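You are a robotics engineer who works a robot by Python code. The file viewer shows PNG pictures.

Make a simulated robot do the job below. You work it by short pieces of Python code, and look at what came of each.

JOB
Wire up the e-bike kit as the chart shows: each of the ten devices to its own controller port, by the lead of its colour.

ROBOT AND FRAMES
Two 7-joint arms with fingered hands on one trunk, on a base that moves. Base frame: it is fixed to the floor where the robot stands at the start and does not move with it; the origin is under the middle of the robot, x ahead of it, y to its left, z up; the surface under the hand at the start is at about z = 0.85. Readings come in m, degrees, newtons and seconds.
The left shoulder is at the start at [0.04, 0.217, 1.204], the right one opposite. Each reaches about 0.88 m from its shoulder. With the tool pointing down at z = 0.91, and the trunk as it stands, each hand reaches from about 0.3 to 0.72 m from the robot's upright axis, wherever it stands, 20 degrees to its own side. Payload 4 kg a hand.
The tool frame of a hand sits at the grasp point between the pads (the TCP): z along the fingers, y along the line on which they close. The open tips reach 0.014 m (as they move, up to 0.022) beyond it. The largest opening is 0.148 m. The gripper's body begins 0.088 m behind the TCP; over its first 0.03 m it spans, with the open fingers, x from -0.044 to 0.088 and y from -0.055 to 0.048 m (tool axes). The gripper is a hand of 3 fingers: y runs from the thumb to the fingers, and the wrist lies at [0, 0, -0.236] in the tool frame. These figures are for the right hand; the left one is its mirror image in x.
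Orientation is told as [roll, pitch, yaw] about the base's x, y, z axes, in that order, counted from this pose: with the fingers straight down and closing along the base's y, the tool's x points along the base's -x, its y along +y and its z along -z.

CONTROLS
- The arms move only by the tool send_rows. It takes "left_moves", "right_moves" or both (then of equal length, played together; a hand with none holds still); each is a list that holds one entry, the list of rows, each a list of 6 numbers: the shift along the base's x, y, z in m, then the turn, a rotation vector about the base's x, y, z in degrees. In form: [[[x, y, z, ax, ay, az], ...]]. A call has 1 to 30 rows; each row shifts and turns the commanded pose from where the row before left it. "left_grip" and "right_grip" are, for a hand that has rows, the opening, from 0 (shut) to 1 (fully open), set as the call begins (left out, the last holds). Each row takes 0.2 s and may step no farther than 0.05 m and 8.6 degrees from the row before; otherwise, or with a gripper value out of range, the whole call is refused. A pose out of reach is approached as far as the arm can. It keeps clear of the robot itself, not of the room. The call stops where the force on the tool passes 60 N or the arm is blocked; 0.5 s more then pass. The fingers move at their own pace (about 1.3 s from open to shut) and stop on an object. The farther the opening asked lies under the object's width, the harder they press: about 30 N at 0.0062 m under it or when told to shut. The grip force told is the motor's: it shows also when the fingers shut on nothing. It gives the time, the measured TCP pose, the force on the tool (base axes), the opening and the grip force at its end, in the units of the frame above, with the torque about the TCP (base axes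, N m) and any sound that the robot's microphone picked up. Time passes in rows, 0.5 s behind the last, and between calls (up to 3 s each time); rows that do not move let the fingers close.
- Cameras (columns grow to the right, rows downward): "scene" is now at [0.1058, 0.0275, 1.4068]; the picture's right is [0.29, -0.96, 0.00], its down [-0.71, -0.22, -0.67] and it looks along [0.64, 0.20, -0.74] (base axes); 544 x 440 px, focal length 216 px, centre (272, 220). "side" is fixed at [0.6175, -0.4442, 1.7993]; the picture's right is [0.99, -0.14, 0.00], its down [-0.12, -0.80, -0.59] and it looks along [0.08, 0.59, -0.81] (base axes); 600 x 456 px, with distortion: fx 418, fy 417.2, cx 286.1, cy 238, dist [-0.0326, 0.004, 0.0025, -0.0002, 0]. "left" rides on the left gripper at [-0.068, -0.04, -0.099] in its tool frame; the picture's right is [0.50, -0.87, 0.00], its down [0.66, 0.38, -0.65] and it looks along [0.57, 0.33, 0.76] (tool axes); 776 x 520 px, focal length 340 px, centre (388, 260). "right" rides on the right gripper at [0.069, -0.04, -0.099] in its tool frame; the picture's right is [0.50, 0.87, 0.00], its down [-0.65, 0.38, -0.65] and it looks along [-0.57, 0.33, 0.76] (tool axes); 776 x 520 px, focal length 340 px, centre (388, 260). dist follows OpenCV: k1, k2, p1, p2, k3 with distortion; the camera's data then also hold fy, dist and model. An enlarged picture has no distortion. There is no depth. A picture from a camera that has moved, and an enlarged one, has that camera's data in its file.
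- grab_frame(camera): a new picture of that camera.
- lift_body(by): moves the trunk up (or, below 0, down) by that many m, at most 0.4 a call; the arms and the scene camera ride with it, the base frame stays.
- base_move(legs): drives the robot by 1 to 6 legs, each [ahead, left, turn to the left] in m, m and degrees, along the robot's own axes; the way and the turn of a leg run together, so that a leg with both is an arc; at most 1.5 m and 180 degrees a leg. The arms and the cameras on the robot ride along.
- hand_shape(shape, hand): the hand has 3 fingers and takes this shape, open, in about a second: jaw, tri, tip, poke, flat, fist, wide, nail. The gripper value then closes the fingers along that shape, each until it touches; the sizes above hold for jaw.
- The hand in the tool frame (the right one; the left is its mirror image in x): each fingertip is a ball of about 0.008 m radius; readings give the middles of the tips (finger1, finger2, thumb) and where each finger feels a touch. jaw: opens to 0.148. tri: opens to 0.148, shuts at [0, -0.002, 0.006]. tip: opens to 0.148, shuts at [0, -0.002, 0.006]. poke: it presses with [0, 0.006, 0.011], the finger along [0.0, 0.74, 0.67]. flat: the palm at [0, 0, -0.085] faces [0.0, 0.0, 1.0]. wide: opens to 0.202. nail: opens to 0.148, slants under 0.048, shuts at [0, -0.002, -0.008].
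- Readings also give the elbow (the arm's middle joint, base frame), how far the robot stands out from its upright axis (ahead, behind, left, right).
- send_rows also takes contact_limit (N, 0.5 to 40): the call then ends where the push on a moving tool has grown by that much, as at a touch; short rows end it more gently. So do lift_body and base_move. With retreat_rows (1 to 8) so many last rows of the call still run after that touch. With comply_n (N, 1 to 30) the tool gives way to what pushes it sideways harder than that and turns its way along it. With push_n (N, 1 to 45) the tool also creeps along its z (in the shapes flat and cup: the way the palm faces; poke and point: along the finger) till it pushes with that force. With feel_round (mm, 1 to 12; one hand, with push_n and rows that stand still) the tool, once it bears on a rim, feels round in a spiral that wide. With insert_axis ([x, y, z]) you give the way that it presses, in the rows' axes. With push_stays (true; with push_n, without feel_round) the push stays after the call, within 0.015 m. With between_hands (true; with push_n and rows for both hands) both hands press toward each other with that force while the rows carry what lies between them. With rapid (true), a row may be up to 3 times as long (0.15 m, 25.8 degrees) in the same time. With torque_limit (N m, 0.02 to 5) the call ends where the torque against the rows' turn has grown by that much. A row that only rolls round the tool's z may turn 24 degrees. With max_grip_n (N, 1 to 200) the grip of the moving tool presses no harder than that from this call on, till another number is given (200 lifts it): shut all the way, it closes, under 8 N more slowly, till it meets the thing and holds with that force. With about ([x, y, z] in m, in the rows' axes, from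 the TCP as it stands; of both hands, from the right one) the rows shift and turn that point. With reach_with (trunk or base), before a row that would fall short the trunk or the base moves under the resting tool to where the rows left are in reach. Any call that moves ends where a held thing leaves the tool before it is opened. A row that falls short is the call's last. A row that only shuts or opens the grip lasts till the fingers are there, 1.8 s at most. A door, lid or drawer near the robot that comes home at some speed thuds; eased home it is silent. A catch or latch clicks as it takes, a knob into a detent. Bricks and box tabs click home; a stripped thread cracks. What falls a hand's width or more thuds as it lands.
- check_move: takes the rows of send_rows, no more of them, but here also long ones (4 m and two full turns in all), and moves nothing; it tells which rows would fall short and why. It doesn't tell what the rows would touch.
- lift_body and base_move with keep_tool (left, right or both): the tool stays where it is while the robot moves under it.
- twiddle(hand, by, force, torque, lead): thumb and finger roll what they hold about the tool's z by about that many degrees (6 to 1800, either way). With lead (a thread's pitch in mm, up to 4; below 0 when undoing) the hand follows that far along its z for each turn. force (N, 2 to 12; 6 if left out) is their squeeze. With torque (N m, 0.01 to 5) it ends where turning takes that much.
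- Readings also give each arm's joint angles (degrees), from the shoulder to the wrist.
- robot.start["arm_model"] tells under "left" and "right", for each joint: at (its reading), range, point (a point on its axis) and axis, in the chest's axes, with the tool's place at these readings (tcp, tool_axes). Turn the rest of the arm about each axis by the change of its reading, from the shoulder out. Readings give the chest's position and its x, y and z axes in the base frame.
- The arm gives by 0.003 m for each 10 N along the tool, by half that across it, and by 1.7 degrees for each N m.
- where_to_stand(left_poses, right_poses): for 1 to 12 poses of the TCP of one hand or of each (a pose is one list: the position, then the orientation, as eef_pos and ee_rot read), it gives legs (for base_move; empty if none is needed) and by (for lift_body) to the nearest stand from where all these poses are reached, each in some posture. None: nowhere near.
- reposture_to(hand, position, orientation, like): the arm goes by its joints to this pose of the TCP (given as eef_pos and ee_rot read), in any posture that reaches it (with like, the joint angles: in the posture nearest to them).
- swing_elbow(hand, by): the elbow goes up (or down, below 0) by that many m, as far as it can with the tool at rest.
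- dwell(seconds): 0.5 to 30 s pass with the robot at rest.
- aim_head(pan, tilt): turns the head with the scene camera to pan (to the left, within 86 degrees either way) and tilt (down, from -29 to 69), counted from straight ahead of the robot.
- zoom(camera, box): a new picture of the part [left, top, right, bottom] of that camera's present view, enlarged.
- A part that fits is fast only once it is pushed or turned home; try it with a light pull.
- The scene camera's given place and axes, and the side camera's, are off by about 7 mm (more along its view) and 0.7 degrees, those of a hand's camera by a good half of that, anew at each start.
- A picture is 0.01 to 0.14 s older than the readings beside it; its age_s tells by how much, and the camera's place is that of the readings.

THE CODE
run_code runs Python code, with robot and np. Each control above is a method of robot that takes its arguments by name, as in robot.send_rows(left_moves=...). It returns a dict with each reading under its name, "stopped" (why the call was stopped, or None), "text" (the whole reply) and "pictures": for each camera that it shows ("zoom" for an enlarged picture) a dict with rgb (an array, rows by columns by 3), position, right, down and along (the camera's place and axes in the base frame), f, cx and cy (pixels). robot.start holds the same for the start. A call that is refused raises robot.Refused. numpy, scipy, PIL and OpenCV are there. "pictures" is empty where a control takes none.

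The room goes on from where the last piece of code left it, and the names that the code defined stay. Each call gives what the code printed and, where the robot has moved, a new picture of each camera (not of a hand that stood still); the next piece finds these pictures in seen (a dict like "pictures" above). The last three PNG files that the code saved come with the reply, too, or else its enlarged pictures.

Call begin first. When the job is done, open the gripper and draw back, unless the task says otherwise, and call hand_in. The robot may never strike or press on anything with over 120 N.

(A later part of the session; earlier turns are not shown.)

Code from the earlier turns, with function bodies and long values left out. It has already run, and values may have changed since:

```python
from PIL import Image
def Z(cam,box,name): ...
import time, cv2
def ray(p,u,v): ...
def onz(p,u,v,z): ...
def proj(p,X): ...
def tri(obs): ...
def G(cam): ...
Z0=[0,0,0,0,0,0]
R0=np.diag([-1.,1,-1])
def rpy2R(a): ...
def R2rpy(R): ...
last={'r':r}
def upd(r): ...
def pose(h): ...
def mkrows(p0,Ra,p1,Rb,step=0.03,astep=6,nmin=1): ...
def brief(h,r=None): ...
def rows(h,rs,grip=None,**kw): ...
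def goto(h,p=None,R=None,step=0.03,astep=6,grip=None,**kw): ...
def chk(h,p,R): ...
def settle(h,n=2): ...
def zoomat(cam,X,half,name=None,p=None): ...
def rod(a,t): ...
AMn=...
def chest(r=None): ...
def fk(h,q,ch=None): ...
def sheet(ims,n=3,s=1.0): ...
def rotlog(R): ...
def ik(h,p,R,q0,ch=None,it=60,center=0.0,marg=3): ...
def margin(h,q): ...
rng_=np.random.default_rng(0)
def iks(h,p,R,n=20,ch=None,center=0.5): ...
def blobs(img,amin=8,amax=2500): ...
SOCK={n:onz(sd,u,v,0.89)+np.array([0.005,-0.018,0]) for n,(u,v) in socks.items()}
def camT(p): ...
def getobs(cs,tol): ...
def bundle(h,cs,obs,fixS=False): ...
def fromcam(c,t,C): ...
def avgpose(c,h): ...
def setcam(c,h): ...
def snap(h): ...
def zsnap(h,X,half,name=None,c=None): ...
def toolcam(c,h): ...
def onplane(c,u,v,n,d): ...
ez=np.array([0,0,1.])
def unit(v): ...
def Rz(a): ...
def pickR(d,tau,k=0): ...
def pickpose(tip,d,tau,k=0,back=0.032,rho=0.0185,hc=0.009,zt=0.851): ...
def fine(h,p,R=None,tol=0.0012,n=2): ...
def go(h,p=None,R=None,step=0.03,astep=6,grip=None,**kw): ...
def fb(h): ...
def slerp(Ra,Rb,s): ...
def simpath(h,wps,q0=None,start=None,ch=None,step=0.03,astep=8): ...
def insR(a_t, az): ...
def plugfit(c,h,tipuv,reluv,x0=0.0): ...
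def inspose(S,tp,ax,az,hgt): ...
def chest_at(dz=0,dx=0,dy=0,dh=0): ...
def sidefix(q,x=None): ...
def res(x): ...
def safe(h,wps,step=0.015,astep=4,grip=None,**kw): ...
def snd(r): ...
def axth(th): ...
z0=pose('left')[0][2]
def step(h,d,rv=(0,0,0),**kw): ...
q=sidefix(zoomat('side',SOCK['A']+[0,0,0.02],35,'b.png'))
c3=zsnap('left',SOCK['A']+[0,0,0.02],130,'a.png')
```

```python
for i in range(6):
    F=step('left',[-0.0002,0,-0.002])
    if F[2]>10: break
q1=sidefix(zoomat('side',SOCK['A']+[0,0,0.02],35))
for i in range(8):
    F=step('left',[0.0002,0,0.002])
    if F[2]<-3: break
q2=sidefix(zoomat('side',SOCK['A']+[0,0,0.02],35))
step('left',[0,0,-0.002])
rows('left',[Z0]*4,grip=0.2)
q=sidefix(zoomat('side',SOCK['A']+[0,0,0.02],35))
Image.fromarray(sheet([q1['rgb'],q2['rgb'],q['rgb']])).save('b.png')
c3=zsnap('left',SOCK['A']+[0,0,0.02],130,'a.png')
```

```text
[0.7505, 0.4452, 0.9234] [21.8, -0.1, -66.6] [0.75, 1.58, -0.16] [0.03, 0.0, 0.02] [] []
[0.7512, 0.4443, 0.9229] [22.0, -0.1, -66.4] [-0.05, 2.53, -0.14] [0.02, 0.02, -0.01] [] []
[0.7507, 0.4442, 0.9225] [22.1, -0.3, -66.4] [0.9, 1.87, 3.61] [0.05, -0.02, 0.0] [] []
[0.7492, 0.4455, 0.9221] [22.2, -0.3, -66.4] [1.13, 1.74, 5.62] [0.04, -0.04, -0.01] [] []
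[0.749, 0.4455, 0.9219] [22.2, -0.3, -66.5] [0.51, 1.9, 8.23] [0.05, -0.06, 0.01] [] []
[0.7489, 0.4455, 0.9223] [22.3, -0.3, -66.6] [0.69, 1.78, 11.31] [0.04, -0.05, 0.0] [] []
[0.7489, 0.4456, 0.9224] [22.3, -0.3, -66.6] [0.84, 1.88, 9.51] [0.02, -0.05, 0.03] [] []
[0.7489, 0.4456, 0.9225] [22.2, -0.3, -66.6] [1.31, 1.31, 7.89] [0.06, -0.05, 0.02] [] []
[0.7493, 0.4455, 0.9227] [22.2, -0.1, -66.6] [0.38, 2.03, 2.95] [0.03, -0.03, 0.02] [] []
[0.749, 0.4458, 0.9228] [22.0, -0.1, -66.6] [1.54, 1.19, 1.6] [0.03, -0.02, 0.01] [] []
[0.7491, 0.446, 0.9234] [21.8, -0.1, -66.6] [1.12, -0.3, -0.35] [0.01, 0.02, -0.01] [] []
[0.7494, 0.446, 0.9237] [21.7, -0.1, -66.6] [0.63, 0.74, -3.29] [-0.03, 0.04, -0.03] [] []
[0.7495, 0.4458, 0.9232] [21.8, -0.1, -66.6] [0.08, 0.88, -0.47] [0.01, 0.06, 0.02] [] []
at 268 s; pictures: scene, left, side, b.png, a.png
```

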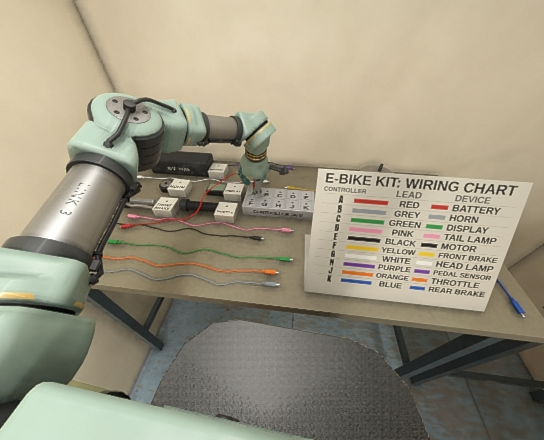

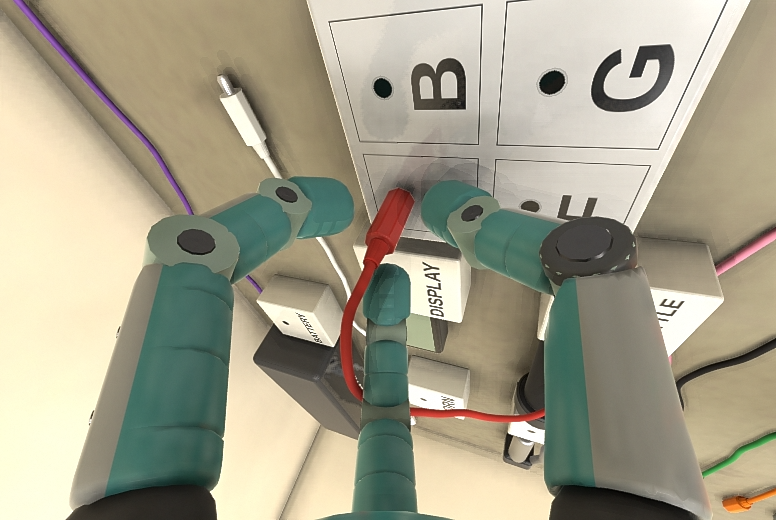

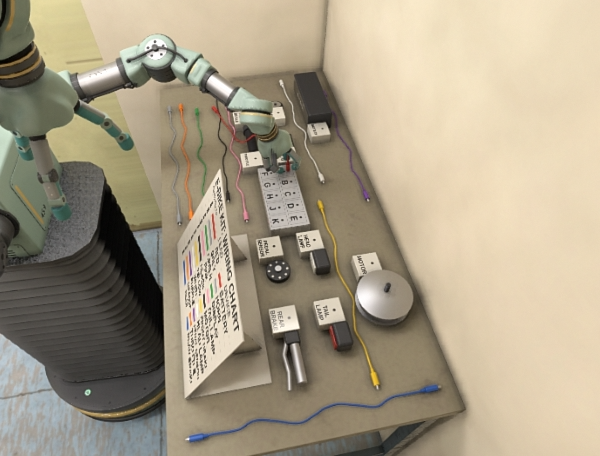

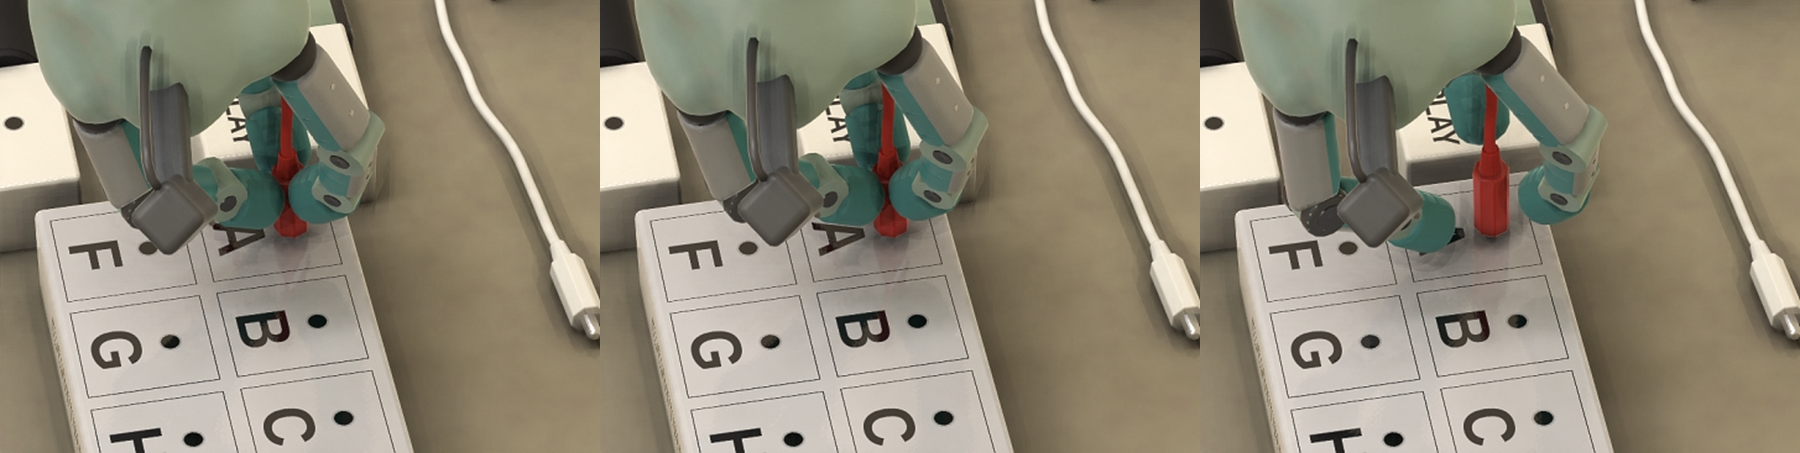

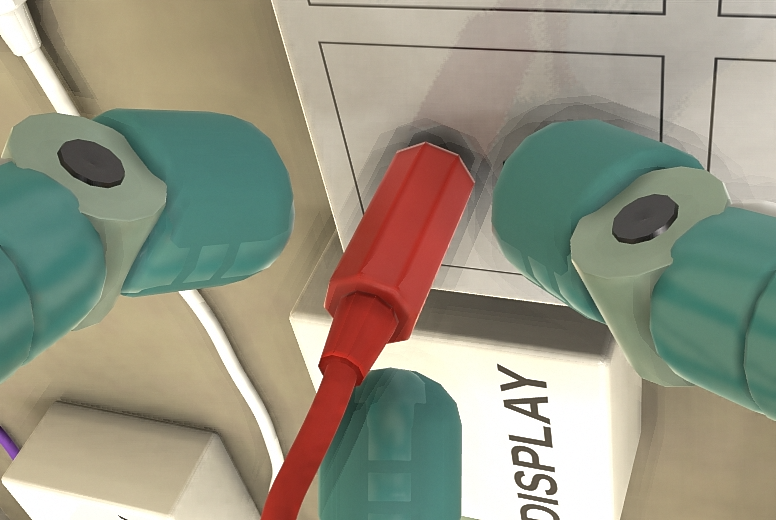

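```python
P0,Ra=pose('left')
rows('left',[Z0]*2,grip=0.3)
Rv=insR(axth(50),203)
safe('left',[(P0+[-0.01,-0.005,0.03],Ra),(P0+[-0.05,-0.01,0.03],Rv)],step=0.006,astep=3);brief('left')
c3=zsnap('left',SOCK['A']+[0,0,0.01],70,'a.png')
qs=zoomat('scene',SOCK['A'],46,'b.png')
print([proj(c3,SOCK['A']+[0,0,z]) for z in [0,0.002,0.038]])
```

```text
left t 275.2 pos [0.6993, 0.436, 0.9525] rot [50.3, -0.1, -67.1] F [0.5, -0.2, 0.5] gap 0.0444 gf 0.1 stop None
[array([463.6021, 198.4193]), array([449.6042, 211.4098]), array([184.7182, 457.2327])]
at 275 s; pictures: scene, left, side, a.png, b.png
```

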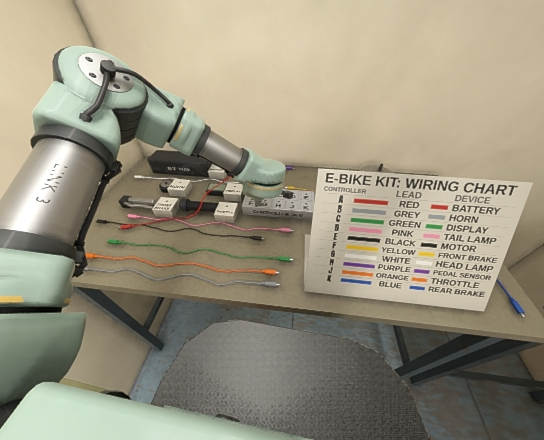

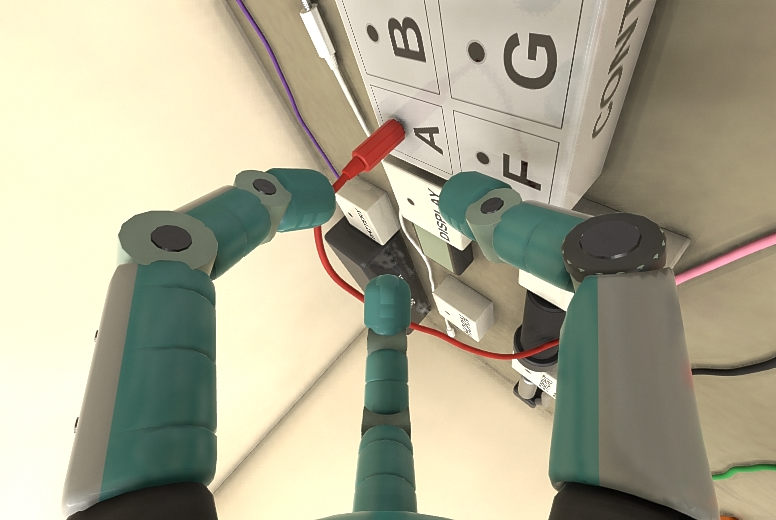

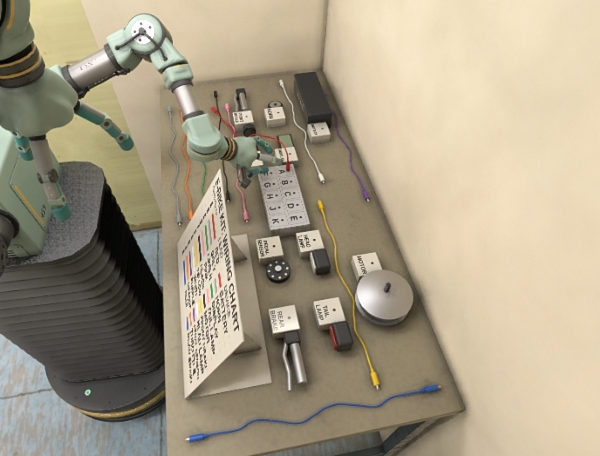

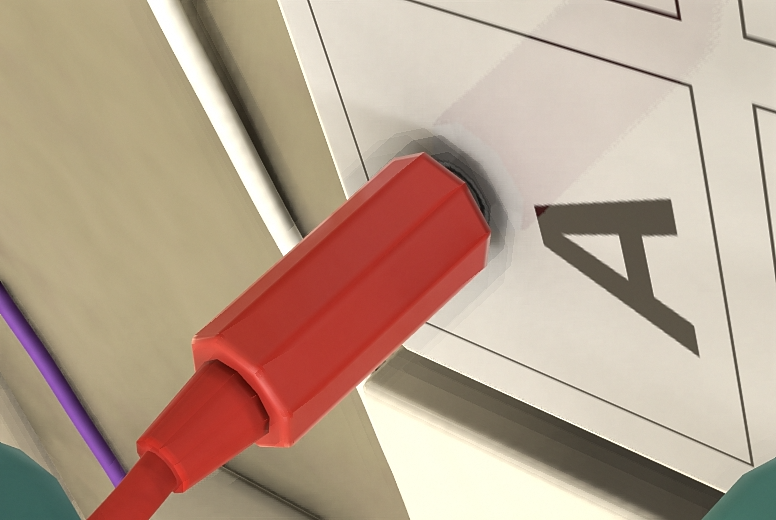

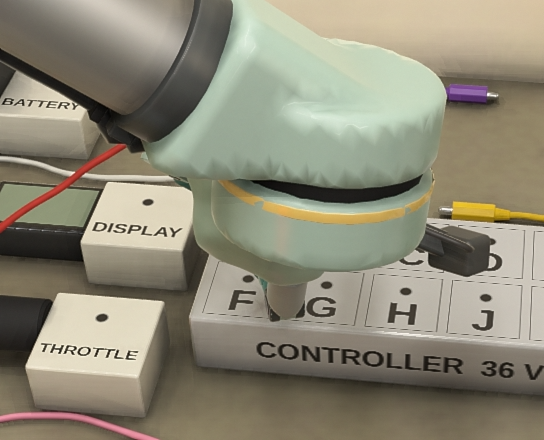

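```python
Gp=SOCK['A']+[0.0,0,0.022]
Rg=insR(axth(18),203);Pg=Gp-Rg@np.array([0,0,0.007])
safe('left',[(Pg+[-0.01,-0.004,0.035],Rg),(Pg+[0,0,0.02],Rg),(Pg,Rg)],step=0.006,astep=3);rows('left',[Z0]*2,grip=0.2);fine('left',Pg,Rg,tol=0.0008);brief('left');print(Pg)
q1=sidefix(zoomat('side',SOCK['A']+[0,0,0.02],35))
rows('left',[Z0]*5,grip=0,max_grip_n=30);fb('left')
F=step('left',[0,0,0])
q2=sidefix(zoomat('side',SOCK['A']+[0,0,0.02],35))
r=rows('left',[Z0]*5,push_n=15,insert_axis=[0,0,-1],feel_round=2);print(r['text'])
q3=sidefix(zoomat('side',SOCK['A']+[0,0,0.02],35))
Image.fromarray(sheet([q1['rgb'],q2['rgb'],q3['rgb']])).save('b.png')
```

```text
left t 280.9 pos [0.7536, 0.4475, 0.92] rot [17.9, 0.1, -67.0] F [1.0, 0.3, 0.4] gap 0.0299 gf 0.1 stop None
[0.7536 0.4478 0.9198]
  gap 0.0081 gf 20.7 F [-2.1, -0.9, 0.0] tips [[-0.0105, 0.006, 0.0057], [0.0088, 0.0051, 0.0064], [-0.0002, -0.0124, 0.0045]] touch [[-0.0063, 0.0023, 0.0048], [0.0045, 0.0033, 0.0048], [-0.0001, -0.008, 0.0073]]
[0.7551, 0.4478, 0.919] [17.9, 0.2, -66.9] [-1.99, -0.62, -0.18] [-0.02, 0.09, -0.01] [] []
STOP stopped in row 5 (left hand): it sank and bears again, or is held from two sides; the commanded pose is now the measured one
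time_s: 294.5
left_eef_pos: [0.7533, 0.4471, 0.9182]
left_ee_rot: [18.3, 0.1, -66.9]
left_force: [-2.9, 0.3, 2.4]
left_mean force: [-1.85, -1.18, 6.11]
left_torque: [0.02, 0.07, 0.02]
left_finger_gap: 0.0091
left_gripper_force: 29.8
left_shape: jaw
left_fingertips: [[-0.0101, 0.0056, 0.0062], [0.0091, 0.0057, 0.0045], [-0.0002, -0.0107, 0.0048]]
left_touch: [[-0.0063, 0.0037, 0.0048], [0.0048, 0.0029, 0.0049], [-0.0006, -0.0074, 0.0064]]
left_joint angles: [102.0, 14.0, -121.7, 57.0, -102.5, 76.5, -136.1]
left_elbow: [0.4463, 0.5566, 1.2096]
right_eef_pos: [0.3775, 0.0241, 1.3768]
right_ee_rot: [0.0, 0.1, -0.2]
right_force: [0.1, 0.8, -0.7]
right_mean force: [-0.12, -0.06, -0.03]
right_torque: [0.01, -0.01, -0.04]
right_finger_gap: 0.1481
right_gripper_force: 0.1
right_shape: jaw
right_fingertips: [[0.0706, 0.0414, 0.0059], [-0.071, 0.0407, 0.0058], [-0.0005, -0.0826, 0.0064]]
right_joint angles: [168.3, 30.4, -128.7, 76.8, -100.4, 158.1, 58.2]
right_elbow: [0.1727, -0.1035, 1.4682]
left joints allow a turn about the tool's z of: [30.0, -330.0]
the left tool went since the first touch: [-0.0004, -0.0003, -0.0013]
trunk travel left (down, up): [-0.322, 0.184]
robot x, y, heading: [0.0503, 0.2775, -0.6]
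stands out: [0.741, 0.276, 0.361, 0.463]
chest position: [0.0541, 0.2753, 1.1494]
chest axes: [[1.0, -0.005, -0.0039], [0.005, 1.0, 0.0006], [0.0039, -0.0006, 1.0]]
head pan, tilt: [10.0, 45.0]
heard: snap
stopped in row 5 (left hand): it sank and bears again, or is held from two sides; the commanded pose is now the measured one
at 295 s; pictures: scene, left, side, b.png
```

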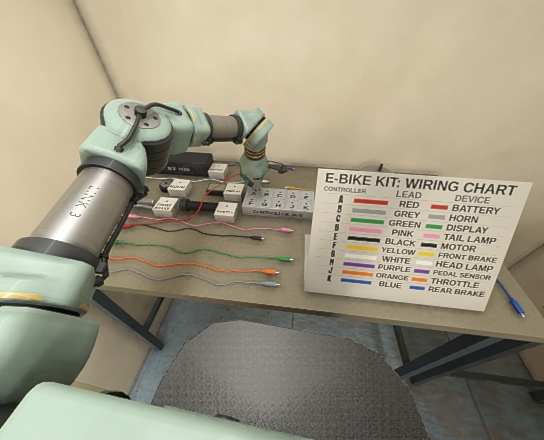

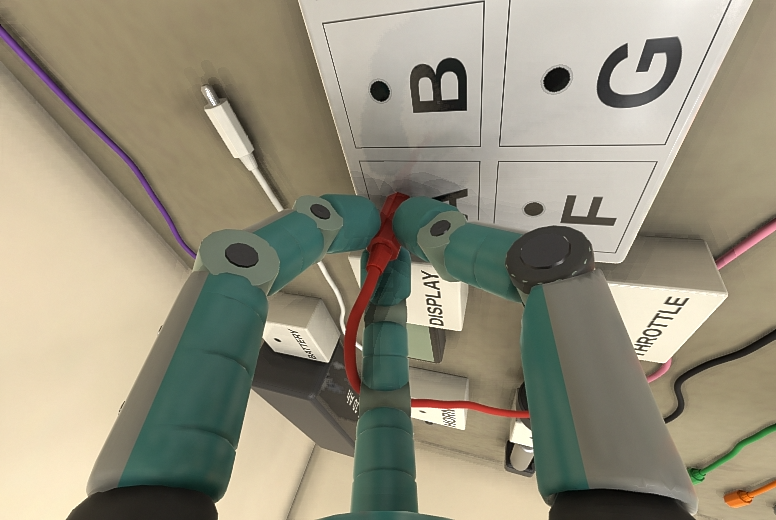

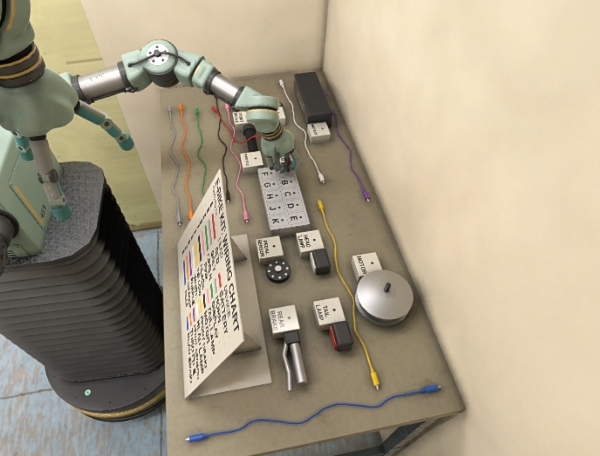

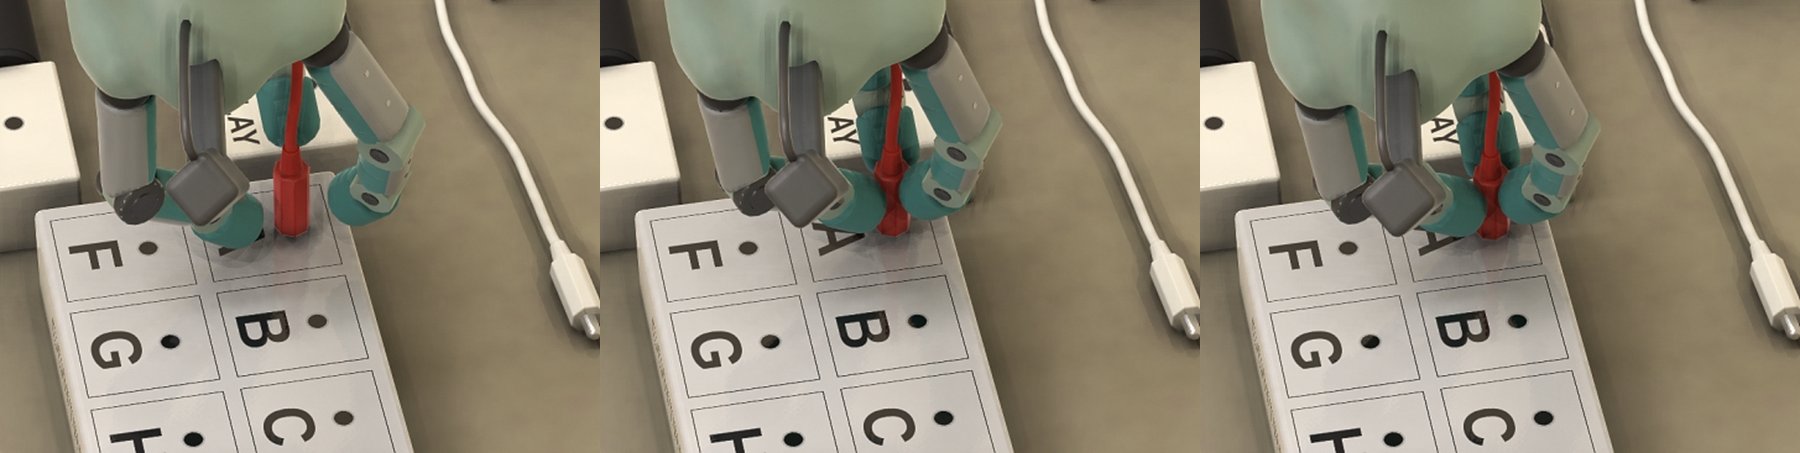

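```python
_rows=rows
HEARD=[]
def upd(r):
    last['r']=r
    if r.get('heard'): HEARD.append((r['time_s'],r['heard']));print('   HEARD',r['heard'])
    return r
P0,Ra=pose('left')
rows('left',[Z0]*3,grip=0.3)
safe('left',[(P0+[-0.01,-0.005,0.035],Ra),([0.70,0.436,0.9525],Rv)],step=0.006,astep=3);brief('left')
c3=zsnap('left',SOCK['A']+[0,0,0.01],70,'a.png')
print([proj(c3,SOCK['A']+[0,0,z]) for z in [0,0.002,0.038]])
```

```text
left t 300.0 pos [0.7024, 0.4359, 0.952] rot [49.9, -0.1, -66.9] F [0.5, 0.7, -0.3] gap 0.0437 gf 0.0 stop None
[array([460.2236, 197.1083]), array([446.247 , 210.1714]), array([181.3159, 457.7862])]
at 300 s; pictures: scene, left, side, a.png
```

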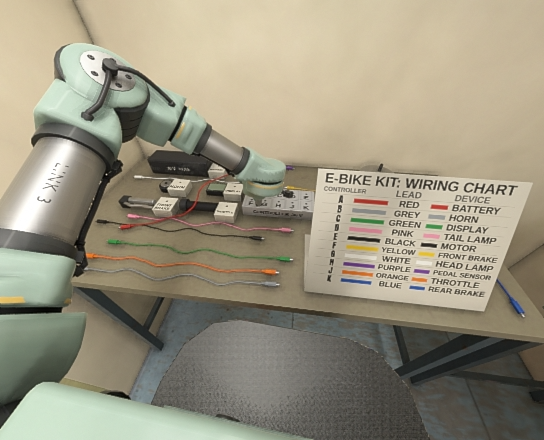

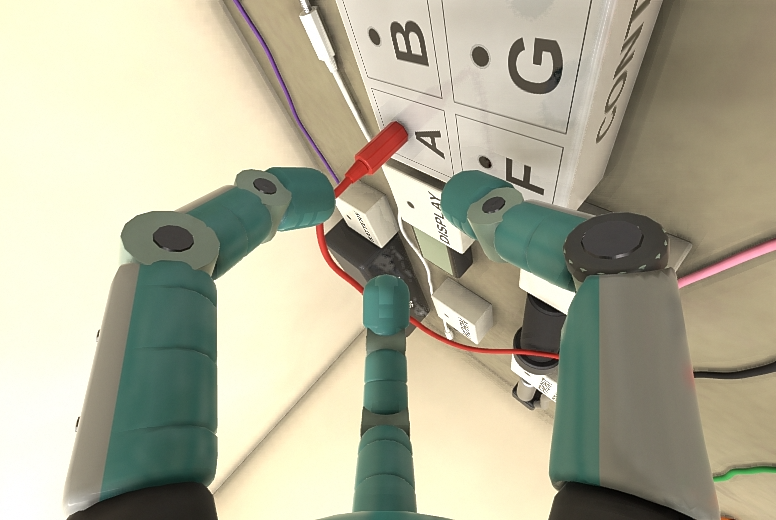

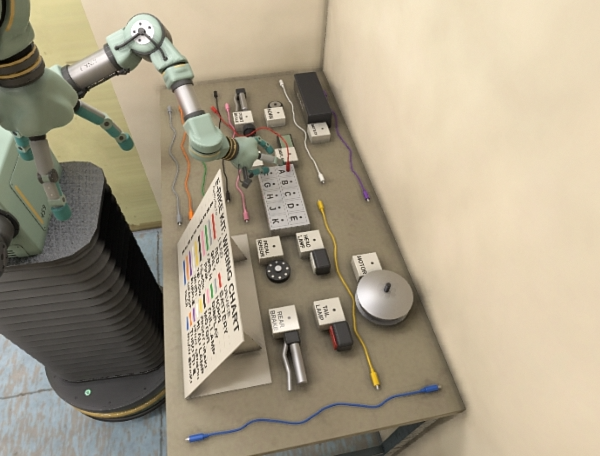

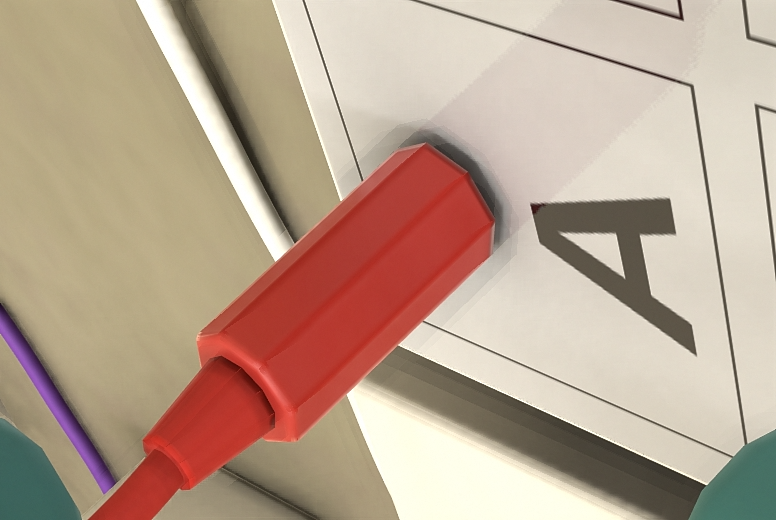

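```python
def brod(a,t):
    N=len(t);K=np.zeros((N,3,3));K[:,0,1]=-a[:,2];K[:,0,2]=a[:,1];K[:,1,0]=a[:,2];K[:,1,2]=-a[:,0];K[:,2,0]=-a[:,1];K[:,2,1]=a[:,0]
    return np.eye(3)+np.sin(t)[:,None,None]*K+(1-np.cos(t))[:,None,None]*(K@K)
def bfk(h,q,c,C):
    m=AMn[h];R=C;t=c;pts=np.empty((len(q),7,3));axs=np.empty((len(q),7,3))
    for i in range(7):
        P=R@m['pt'][i]+t;a=R@m['ax'][i];pts[:,i]=P;axs[:,i]=a
        Q=brod(a,np.radians(q[:,i]-m['at'][i]));R=Q@R;t=(Q@(t-P)[...,None])[...,0]+P
    return R@m['tcp']+t,R@m['R'],pts,axs
def blog(R):
    c=np.clip((np.trace(R,axis1=1,axis2=2)-1)/2,-1,1);t=np.arccos(c)
    v=np.stack([R[:,2,1]-R[:,1,2],R[:,0,2]-R[:,2,0],R[:,1,0]-R[:,0,1]],1)
    return v*(t/np.maximum(2*np.sin(t),1e-6)+ (t<1e-6)*0.5)[:,None]
def bik(h,p,R,q,c,C,it=6,center=0.25):
    m=AMn[h];lo=m['rg'][:,0]+1;hi=m['rg'][:,1]-1;mid=(lo+hi)/2;rg=(hi-lo)/2
    for k in range(it+1):
        P,Q,pts,axs=bfk(h,q,c,C)
        e=np.c_[p-P,0.3*blog(R@Q.transpose(0,2,1))]
        if k==it: break
        J=np.concatenate([np.cross(axs,P[:,None]-pts),0.3*axs],2).transpose(0,2,1)
        u=(q-mid)/rg;w=np.clip(1.05-u**8,0.05,1)
        JW=J*w[:,None,:]
        A=JW@J.transpose(0,2,1)+1e-4*np.eye(6)
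        g=-center*u**5*(k<it-2)
        dq=g+(JW.transpose(0,2,1)@np.linalg.solve(A,(e-(J@g[...,None])[...,0])[...,None]))[...,0]
        mx=np.abs(dq).max(1,keepdims=True);dq*=np.minimum(1,0.4/np.maximum(mx,1e-9))
        q=np.clip(q+np.degrees(dq),lo,hi)
    return q,np.linalg.norm(e,axis=1),pts
TA=np.radians(2.2);TR=Rz(2.2)
def tloc(X): return (X-np.array([0.7,0.35,0]))@TR+np.array([0.7,0.35,0])
def sdbox(X,lo,hi):
    d=np.maximum(np.array(lo)-X,X-np.array(hi));return np.linalg.norm(np.maximum(d,0),axis=-1)+np.minimum(d.max(-1),0)
def sdseg2(P,a,b):
    a=np.array(a);b=np.array(b);t=np.clip(((P-a)@(b-a))/((b-a)@(b-a)),0,1);return np.linalg.norm(P-a-t[...,None]*(b-a),axis=-1)
def sd_big(X):
    L=tloc(X);P=L[...,[0,2]];V=[(0.408,0.851),(0.566,1.118),(0.555,1.0),(0.605,0.851)]
    d=np.minimum.reduce([sdseg2(P,V[i],V[(i+1)%4]) for i in range(4)])
    ins=(P[...,1]<0.851+(P[...,0]-0.408)*1.69)&(P[...,0]<0.56)&(P[...,1]>0.85);d=np.where(ins,0,d)
    dy=np.maximum(np.maximum(-0.165-L[...,1],L[...,1]-0.275),0)
    out=[np.hypot(d,dy),1.015-L[...,0],1.035-L[...,1],sdbox(X,[-1.0,-1.5,0],[0.75,-0.34,1.0]),sdbox(X,[-0.5,-1.5,0],[0.9,-0.5,1.2])]
    return np.minimum.reduce(out)
BOXES=[([0.855,0.655,0.85],[0.945,0.90,0.925]),([0.85,-0.085,0.85],[0.985,0.06,0.925]),([0.66,0.235,0.85],[0.78,0.475,0.891]),([0.62,-0.17,0.85],[0.83,0.22,0.888]),([0.62,0.49,0.85],[0.80,0.88,0.886])]
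def sd_low(X):
    L=tloc(X)
    return np.minimum.reduce([sdbox(L,[0.368,-0.29,0.8],[1.01,1.03,0.851])]+[sdbox(X,a,b) for a,b in BOXES])
def handsph(h):
    s=-1 if h=='left' else 1
    big=[(0,0,-0.115,0.056),(0,0,-0.17,0.048),(0,0,-0.236,0.075),(s*0.074,-0.043,-0.105,0.024)]
    fin=[]
    for a in [30,150,270]:
        for rr,z,r_ in [(0.018,0.008,0.009),(0.035,-0.009,0.009),(0.05,-0.042,0.012),(0.043,-0.068,0.012)]:
            fin.append((rr*np.cos(np.radians(a)),rr*np.sin(np.radians(a)),z,r_))
    return np.array(big),np.array(fin)
def clear(h,p,R,pts,c,C):
    big,fin=handsph(h)
    X=p[:,None]+np.einsum('nij,kj->nki',R,big[:,:3]);Xf=p[:,None]+np.einsum('nij,kj->nki',R,fin[:,:3])
    S_,E,W=pts[:,1],pts[:,3],pts[:,5]
    A=np.stack([W+(E-W)*t for t in [0.25,0.5,0.75,1]]+[E+(S_-E)*t for t in [0.3,0.6]],1);ra=np.array([0.055,0.05,0.055,0.08,0.065,0.065])
    d=np.minimum.reduce([(sd_big(X)-big[:,3]).min(1),(sd_big(Xf)-fin[:,3]).min(1)+0.015,(sd_big(A)-ra).min(1),(sd_low(A)-ra).min(1),(sd_low(X)-big[:,3]).min(1)+0.02])
    Lb=np.einsum('nki,nij->nkj',np.concatenate([A[:,:4],X],1)-c[:,None],C);rb=np.r_[ra[:4],big[:,3]]
    ds=np.minimum(sdbox(Lb,[-0.15,-0.16,-1.0],[0.265,0.16,-0.25]),sdbox(Lb,[-0.15,-0.15,-0.3],[0.15,0.15,0.3]))-rb
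    return np.minimum(d,ds.min(1))
def bRz(a):
    return brod(np.tile(ez,(len(a),1)),np.radians(a))
def bmargin(h,q):
    m=AMn[h];mg=np.minimum(q-m['rg'][:,0],m['rg'][:,1]-q);mg[:,3]=np.minimum((q[:,3]-12),mg[:,3]);return mg.min(1)
def xedge(y): return 0.3934-0.037*(y+0.2755)
def stands(N,cur=False,zfree=True,yr=(-0.02,0.62),hr=(-80,80)):
    if cur:
        b=np.tile(last['r']['robot x, y, heading'],(N,1));z=rng_.uniform(1.0,1.33,N) if zfree else np.full(N,last['r']['chest position'][2])
    else:
        y=rng_.uniform(*yr,N);x=xedge(y)-0.295-rng_.uniform(0,1,N)**3*0.2;b=np.c_[x,y,rng_.uniform(*hr,N)];z=rng_.uniform(1.0,1.33,N)
    return np.c_[b,z]
def stand2chest(b):
    C=bRz(b[:,2]);return np.c_[b[:,:2],b[:,3]]+C@np.array([0.008,0,0]),C
def track(h,b,path,q0=None):
    # path: list of (p[N,3],R[N,3,3])
    N=len(b);c,C=stand2chest(b);m=AMn[h]
    if q0 is None:
        q=m['rg'][:,0]+(m['rg'][:,1]-m['rg'][:,0])*rng_.uniform(0.15,0.85,(N,7));q[:,0]=rng_.uniform(30,120,N);q[:,1]=rng_.uniform(0,60,N);q[:,2]=rng_.uniform(-130,-20,N)
        q,e,pts=bik(h,path[0][0],path[0][1],q,c,C,it=30)
    else: q=np.tile(q0,(N,1)) if np.ndim(q0)==1 else q0.copy()
    idx=np.arange(N);sc=np.full(N,1e9);mg=np.full(N,1e9);cl=np.full(N,1e9);QS=np.zeros((N,len(path),7))
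    for j,(p,R) in enumerate(path):
        q,e,pts=bik(h,p[idx],R[idx],q,c[idx],C[idx],it=6);QS[idx,j]=q
        mg[idx]=np.minimum(mg[idx],bmargin(h,q));cl[idx]=np.minimum(cl[idx],clear(h,p[idx],R[idx],pts,c[idx],C[idx]))
        ok=(e<0.003)&(cl[idx]>0)
        if j>0: ok&=np.abs(q-QS[idx,j-1]).max(1)<45
        sc[idx[~ok]]=-1;idx=idx[ok];q=q[ok]
        if len(idx)==0: break
    sc[idx]=np.minimum(mg[idx],cl[idx]*700)+0.1*np.minimum(mg[idx],40)+30*np.minimum(cl[idx],0.06)
    return sc,mg,cl,QS
P0,Ra=pose('left')
rows('left',[Z0],grip=0.6)
Rl=rpy2R([15,-25,-30])
print(chk('left',[0.62,0.6,1.08],Rl)['text'])
safe('left',[(P0+[-0.04,-0.01,0.08],Ra),([0.60,0.62,1.10],Rl)],step=0.02,astep=5);brief('left');print(last['r']['left_joint angles'])
```

```text
every row is in reach
left fingertips at the last pose, as now bent (base frame): [[0.667, 0.602, 1.1], [0.597, 0.643, 1.061], [0.602, 0.553, 1.062]]
left t 305.6 pos [0.5998, 0.6188, 1.0996] rot [15.0, -25.2, -30.1] F [-0.4, -0.7, -0.5] gap 0.0881 gf 0.1 stop None
[135.4, 56.8, -123.3, 107.0, -111.5, 82.5, -93.2]
at 306 s; pictures: scene, left, side
```

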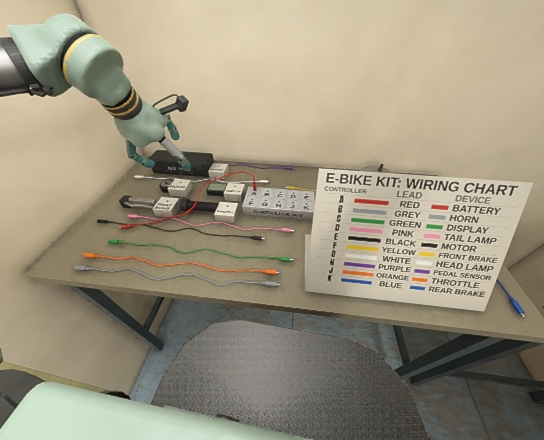

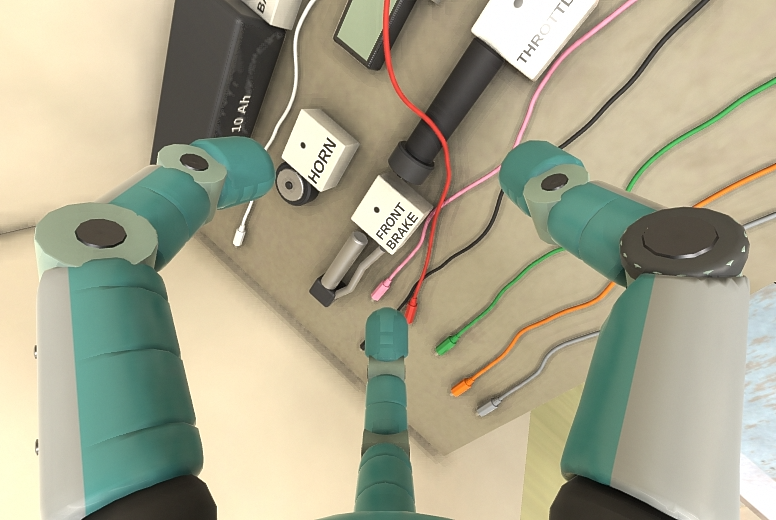

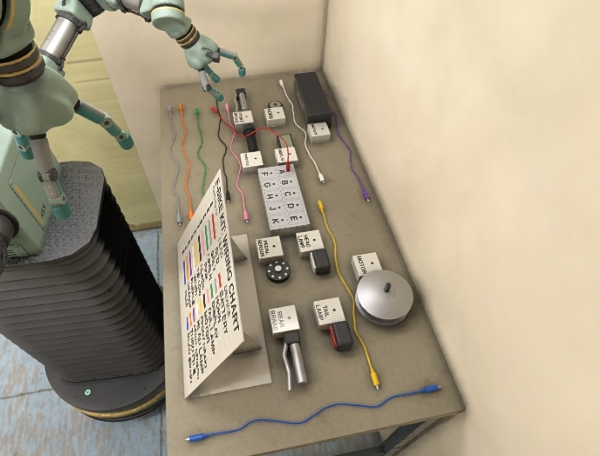

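```python
rows('left',[Z0]*3,grip=1.0)
c=zsnap('left',[0.55,0.83,0.857],70,'a.png')
q=sidefix(zoomat('side',[0.55,0.83,0.857],45,'b.png'))
```

```text
at 307 s; pictures: scene, left, side, a.png, b.png
```

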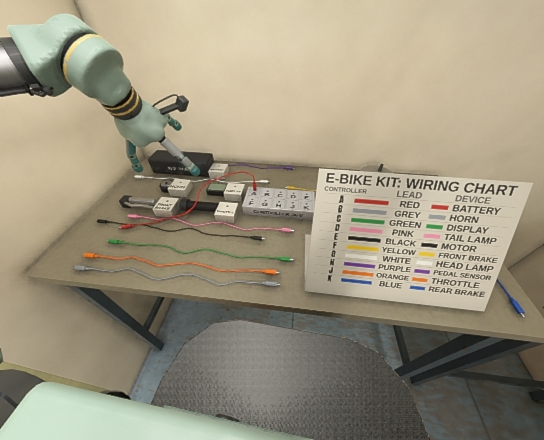

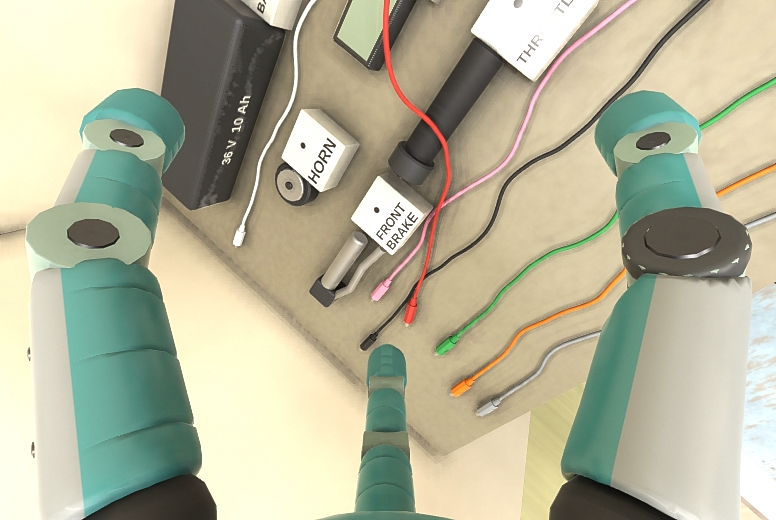

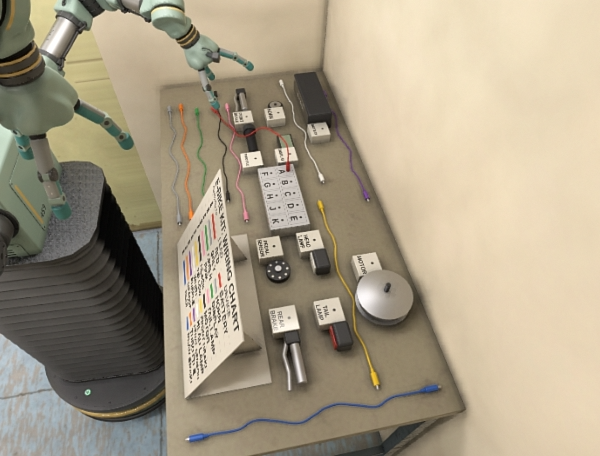

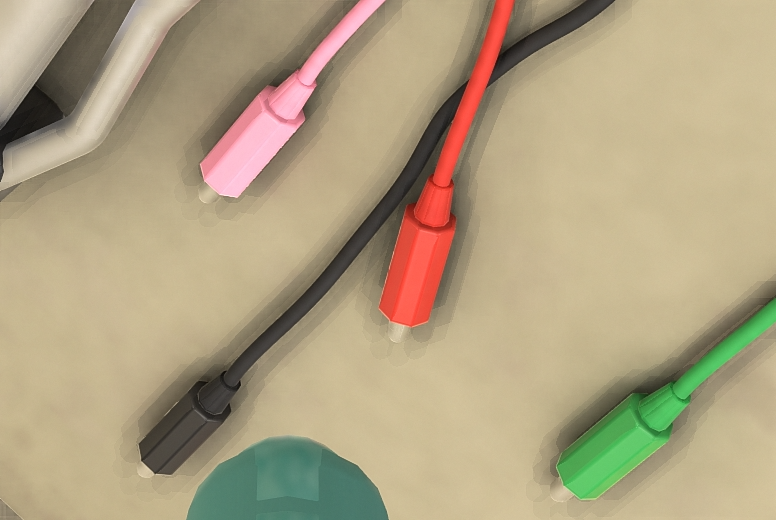

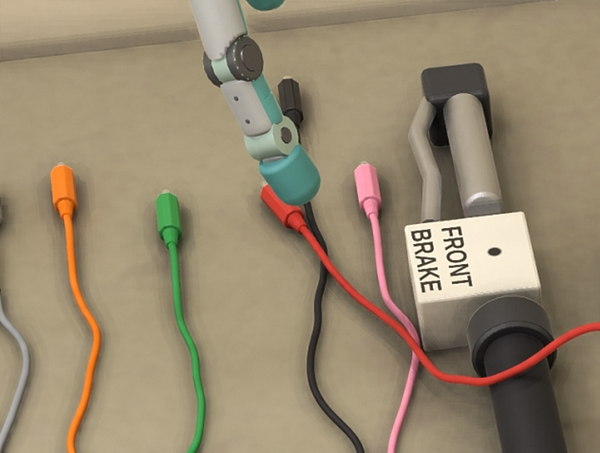

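```python
def bRx(a): return brod(np.tile([1.,0,0],(len(a),1)),np.radians(a))
def oriR(az,tilt,k):
    # wrist toward azimuth az, tool tilted by 'tilt' from vertical; tilt>0: 'top' finger on the low (wrist) side, tilt<0: on the far side
    az,tilt,k=[np.atleast_1d(np.asarray(v,float)) for v in (az,tilt,k)]
    n=max(len(az),len(tilt),len(k));az,tilt,k=[np.broadcast_to(v,n) for v in (az,tilt,k)]
    return bRz(az+90)@bRx(tilt)@R0@bRz(k)
def azof(d): return np.degrees(np.arctan2(d[1],d[0]))
print(np.abs(oriR(203,54,0)[0]-insR(axth(54),203)).max(),np.abs(oriR(-90,-45,120)[0]-pickR([0,-1,0],45,120)[0]).max())
def wrap(a): return (np.asarray(a)+180)%360-180
def pipath(tip,d,S,az,k,tau,th,daz=None,hi=0.09,parts='pi'):
    N=len(az);a0=azof(d);Pp=pickpose(tip,d,tau)[0];one=np.ones((N,1))
    daz=wrap(az-a0) if daz is None else daz
    Rp=oriR(np.full(N,a0),-tau,k);Ri=oriR(az,th,k)
    W=np.c_[np.cos(np.radians(az)),np.sin(np.radians(az)),np.zeros(N)]
    Pi=S+[0,0,0.03]+W*0.014
    path=[]
    if 'p' in parts: path+=[(one*(Pp+[0,0,0.08]),Rp),(one*Pp,Rp),(one*(Pp+[0,0,0.04]),Rp),(one*(Pp+[0,0,hi]),Rp)]
    if parts=='pi':
        n=12
        for i in range(1,n):
            s=i/n;path.append(((Pp+[0,0,hi])*(1-s)+(Pi+[0,0,0.06])*s,oriR(a0+daz*s,-tau+(th+tau)*s,k)))
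    if 'i' in parts:
        path+=[(Pi+[0,0,0.06],Ri),(Pi,Ri)]
        for t in [(th+20)/2,20]: path.append((S+[0,0,0.027]+W*0.004,oriR(az,t,k)))
        path.append((S+[0,0,0.08]+W*0.02,oriR(az,20,k)))
    return path
KS={'left':[0,120],'right':[0,-120]}
def plan(h,tip,d,S,azs,N=3000,tau=55,th=43,cur=False,zfree=True,parts='pi',ks=None,top=8,hi=0.09,longway=0.0,**kw):
    b=stands(N,cur,zfree,**kw);az=rng_.choice(np.array(azs,float),N);k=rng_.choice(ks or KS[h],N).astype(float)
    daz=wrap(az-azof(d));flip=(np.abs(daz)>120)&(rng_.uniform(size=N)<0.5);daz=np.where(flip,daz-360*np.sign(daz),daz)
    sc,mg,cl,QS=track(h,b,pipath(np.array(tip),d,np.array(S),az,k,tau,th,daz,hi,parts))
    o=np.argsort(-sc)[:top];out=[]
    print(h,'feasible',(sc>0).sum())
    for i in o:
        if sc[i]<=0: break
        out.append(dict(h=h,b=b[i],az=az[i],k=k[i],daz=daz[i],Q=QS[i],tau=tau,th=th))
        print(len(out)-1,'b',b[i].round(2),'az',az[i],'k',k[i],'daz',round(daz[i]),'mg',round(mg[i]),'cl',round(cl[i],3),QS[i,0].round(0),QS[i,-4].round(0))
    return out
t=time.time()
tipb=np.array([0.5722,0.3815,0.858]);db=unit([0.03,-1,0])
o1=plan('left',tipb,db,SOCK['E'],range(90,200,10));print(time.time()-t)
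o2=plan('left',tipb,db,SOCK['E'],range(90,200,10),cur=True,N=1000);print(time.time()-t)
tipr=onz(c,397,342,0.857);dr=unit(tipr-onz(c,441,183,0.857));print(tipr,dr)
o3=plan('left',tipr,dr,SOCK['battery'],range(150,300,10));o4=plan('right',tipr,dr,SOCK['battery'],range(150,300,10))
```

```text
1.1102230246251565e-16 1.1102230246251565e-16
left feasible 119
0 b [ -0.03   0.21 -28.25   1.17] az 130.0 k 120.0 daz -142 mg 40 cl 0.037 [ 42.  90. -59.  85. -50.  71. 131.] [ 78.  63. -85.  76. -97.  47.  35.]
1 b [ -0.01   0.25 -40.06   1.31] az 110.0 k 120.0 daz -162 mg 38 cl 0.037 [ 40.  93. -94.  86.  -6.  53.  93.] [ 49.  67. -71.  62. -63.  43. -16.]
2 b [  0.05   0.2  -13.21   1.26] az 130.0 k 120.0 daz -142 mg 37 cl 0.037 [ 68.  74. -96.  90. -46.  58. 127.] [  72.   47.  -92.   80. -107.   35.   48.]
3 b [ 0.08  0.01 -0.52  1.19] az 120.0 k 120.0 daz -152 mg 37 cl 0.037 [ 66.  66. -73.  60. -75. 107. 106.] [ 75.  45. -80.  61. -81.  65. -15.]
4 b [  0.01   0.3  -31.34   1.32] az 110.0 k 120.0 daz -162 mg 32 cl 0.037 [ 50.  81. -91.  92. -25.  40. 119.] [ 60.  50. -79.  57. -74.  43.  -6.]
5 b [ -0.08   0.24 -41.46   1.14] az 130.0 k 120.0 daz -142 mg 32 cl 0.037 [ 87. 101. -99.  80. -53.  78. 131.] [ 80.  74. -86.  70. -91.  50.  28.]
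6 b [  0.07   0.24 -23.4    1.31] az 120.0 k 120.0 daz -152 mg 30 cl 0.037 [-13.  56.   9.  98. 131. -80.   9.] [  38.   50.  -46.   83.   89.  -53. -128.]
7 b [ 0.08  0.1  -7.34  1.1 ] az 140.0 k 120.0 daz -132 mg 38 cl 0.031 [ 67.  79. -65.  87. -69.  94. 133.] [  89.   56.  -90.   96. -112.   54.   55.]
1.7051653861999512
left feasible 57
0 b [ 0.05  0.28 -0.6   1.2 ] az 140.0 k 120.0 daz -132 mg 23 cl 0.031 [  89.   50. -112.   91.  -42.   50.  141.] [  83.   19.  -99.   73. -121.   42.   74.]
1 b [ 0.05  0.28 -0.6   1.08] az 140.0 k 120.0 daz -132 mg 23 cl 0.031 [ 108.   51. -118.   95.  -39.   56.  148.] [  94.   21.  -95.   76. -115.   54.   68.]
2 b [ 0.05  0.28 -0.6   1.23] az 140.0 k 120.0 daz -132 mg 22 cl 0.031 [  87.   50. -113.   89.  -40.   49.  138.] [  81.   19.  -99.   71. -122.   40.   74.]
3 b [ 0.05  0.28 -0.6   1.21] az 140.0 k 120.0 daz -132 mg 22 cl 0.031 [ 51.  46. -50.  91. 133. -80.  22.] [ 65.  17. -65.  72.  72. -65. -92.]
4 b [ 0.05  0.28 -0.6   1.18] az 130.0 k 120.0 daz -142 mg 20 cl 0.037 [  93.   51. -113.   92.  -41.   50.  143.] [  82.   20.  -93.   68. -105.   46.   46.]
5 b [ 0.05  0.28 -0.6   1.17] az 140.0 k 120.0 daz -132 mg 20 cl 0.031 [ 49.  44. -41.  93. 132. -89.  32.] [ 68.  17. -64.  74.  75. -69. -89.]
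6 b [ 0.05  0.28 -0.6   1.18] az 130.0 k 120.0 daz -142 mg 20 cl 0.037 [  92.   51. -113.   92.  -41.   50.  143.] [  82.   20.  -93.   68. -105.   45.   46.]
7 b [ 0.05  0.28 -0.6   1.19] az 130.0 k 120.0 daz -142 mg 20 cl 0.037 [  89.   52. -108.   92.  -46.   52.  145.] [  81.   20.  -93.   68. -105.   45.   46.]
2.5473437309265137
[0.5346 0.8464 0.857 ] [-0.4268  0.9043  0.    ]
left feasible 89
0 b [  0.06   0.55 -48.23   1.33] az 170.0 k 0.0 daz 55 mg 31 cl 0.024 [  53.   80.  -97.  103.  130. -131.   58.] [ 38.  75. -71.  79.  40. -40.  92.]
1 b [  0.06   0.51 -56.58   1.25] az 150.0 k 120.0 daz 35 mg 30 cl 0.024 [  26.  102.  -77.  113. -132.  117.   27.] [ 30.  98. -80.  80. -85.   2.  75.]
2 b [  0.08   0.28 -42.17   1.21] az 170.0 k 120.0 daz 55 mg 30 cl 0.024 [   1.  114.  -68.  101. -123.   88.   14.] [ 20. 100. -64.  74. -67.  11.  57.]
3 b [  0.08   0.29 -50.49   1.32] az 180.0 k 120.0 daz 65 mg 29 cl 0.024 [  18.  100.  -97.   91. -121.   75.   26.] [ 26.  93. -92.  69. -30. -12.  51.]
4 b [  0.07   0.49 -54.16   1.29] az 240.0 k 120.0 daz 125 mg 27 cl 0.024 [  30.   97.  -83.  111.  121. -115.  -74.] [  44.   63.  -55.   60.   71. -109.   27.]
5 b [  0.04   0.36 -52.23   1.17] az 200.0 k 120.0 daz 85 mg 25 cl 0.024 [  17.  119.  -78.  104. -122.   98.   10.] [   5.  105.  -47.   83. -135.   43.  142.]
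6 b [  0.07   0.35 -37.19   1.23] az 150.0 k 0.0 daz 35 mg 23 cl 0.024 [  19.   97.  -57.  103.  121. -132.   33.] [ 20.  81. -38.  62. 123. -37. -23.]
7 b [  0.06   0.58 -76.62   1.31] az 230.0 k 120.0 daz 115 mg 23 cl 0.024 [  28.  103. -106.  111.  116.  -79.  -86.] [ 23.  87. -69.  71.  82. -79.  33.]
right feasible 65
0 b [ 0.07  0.58 53.01  1.32] az 210.0 k -120.0 daz 95 mg 42 cl 0.024 [  9.  30.   4. 101. 106. -95.  33.] [ 24.  69. -44.  79.  51. -40. -61.]
1 b [ 0.07  0.41 66.35  1.29] az 200.0 k -120.0 daz 85 mg 39 cl 0.024 [ 46.  62. -66.  94. 113. -32.  25.] [ 46.  70. -67.  80.  49. -60. -25.]
2 b [ 0.07  0.45 68.96  1.25] az 170.0 k -120.0 daz 55 mg 38 cl 0.024 [ 54.  74. -78. 105. 117. -24.  24.] [ 59.  70. -78.  81.  65. -91.  10.]
3 b [ 0.06  0.58 65.24  1.33] az 200.0 k 0.0 daz 85 mg 36 cl 0.024 [-10.  74. -22. 107. 128. -29. 117.] [ 11.  86. -55.  86.  30. -36. 109.]
4 b [ 0.07  0.38 78.45  1.21] az 190.0 k -120.0 daz 75 mg 34 cl 0.024 [ 37.  79. -52. 103. 113. -30.  34.] [ 48.  85. -69.  88.  61. -73.  -9.]
5 b [ 0.07  0.36 78.38  1.21] az 190.0 k -120.0 daz 75 mg 33 cl 0.024 [ 57.  78. -73. 101. 115. -28.  34.] [ 56.  83. -75.  86.  63. -76. -10.]
6 b [ 0.04  0.57 56.82  1.27] az 150.0 k -120.0 daz 35 mg 26 cl 0.024 [ 33.  72. -53. 102. 129. -40.   9.] [ 61.  56. -75.  61.  65. -95.  10.]
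7 b [ 0.07  0.43 78.73  1.15] az 190.0 k -120.0 daz 75 mg 25 cl 0.024 [ 47.  94. -63. 115. 121. -27.  33.] [ 60.  98. -77.  99.  67. -75. -12.]
at 307 s; pictures: none, as the robot has not moved
```

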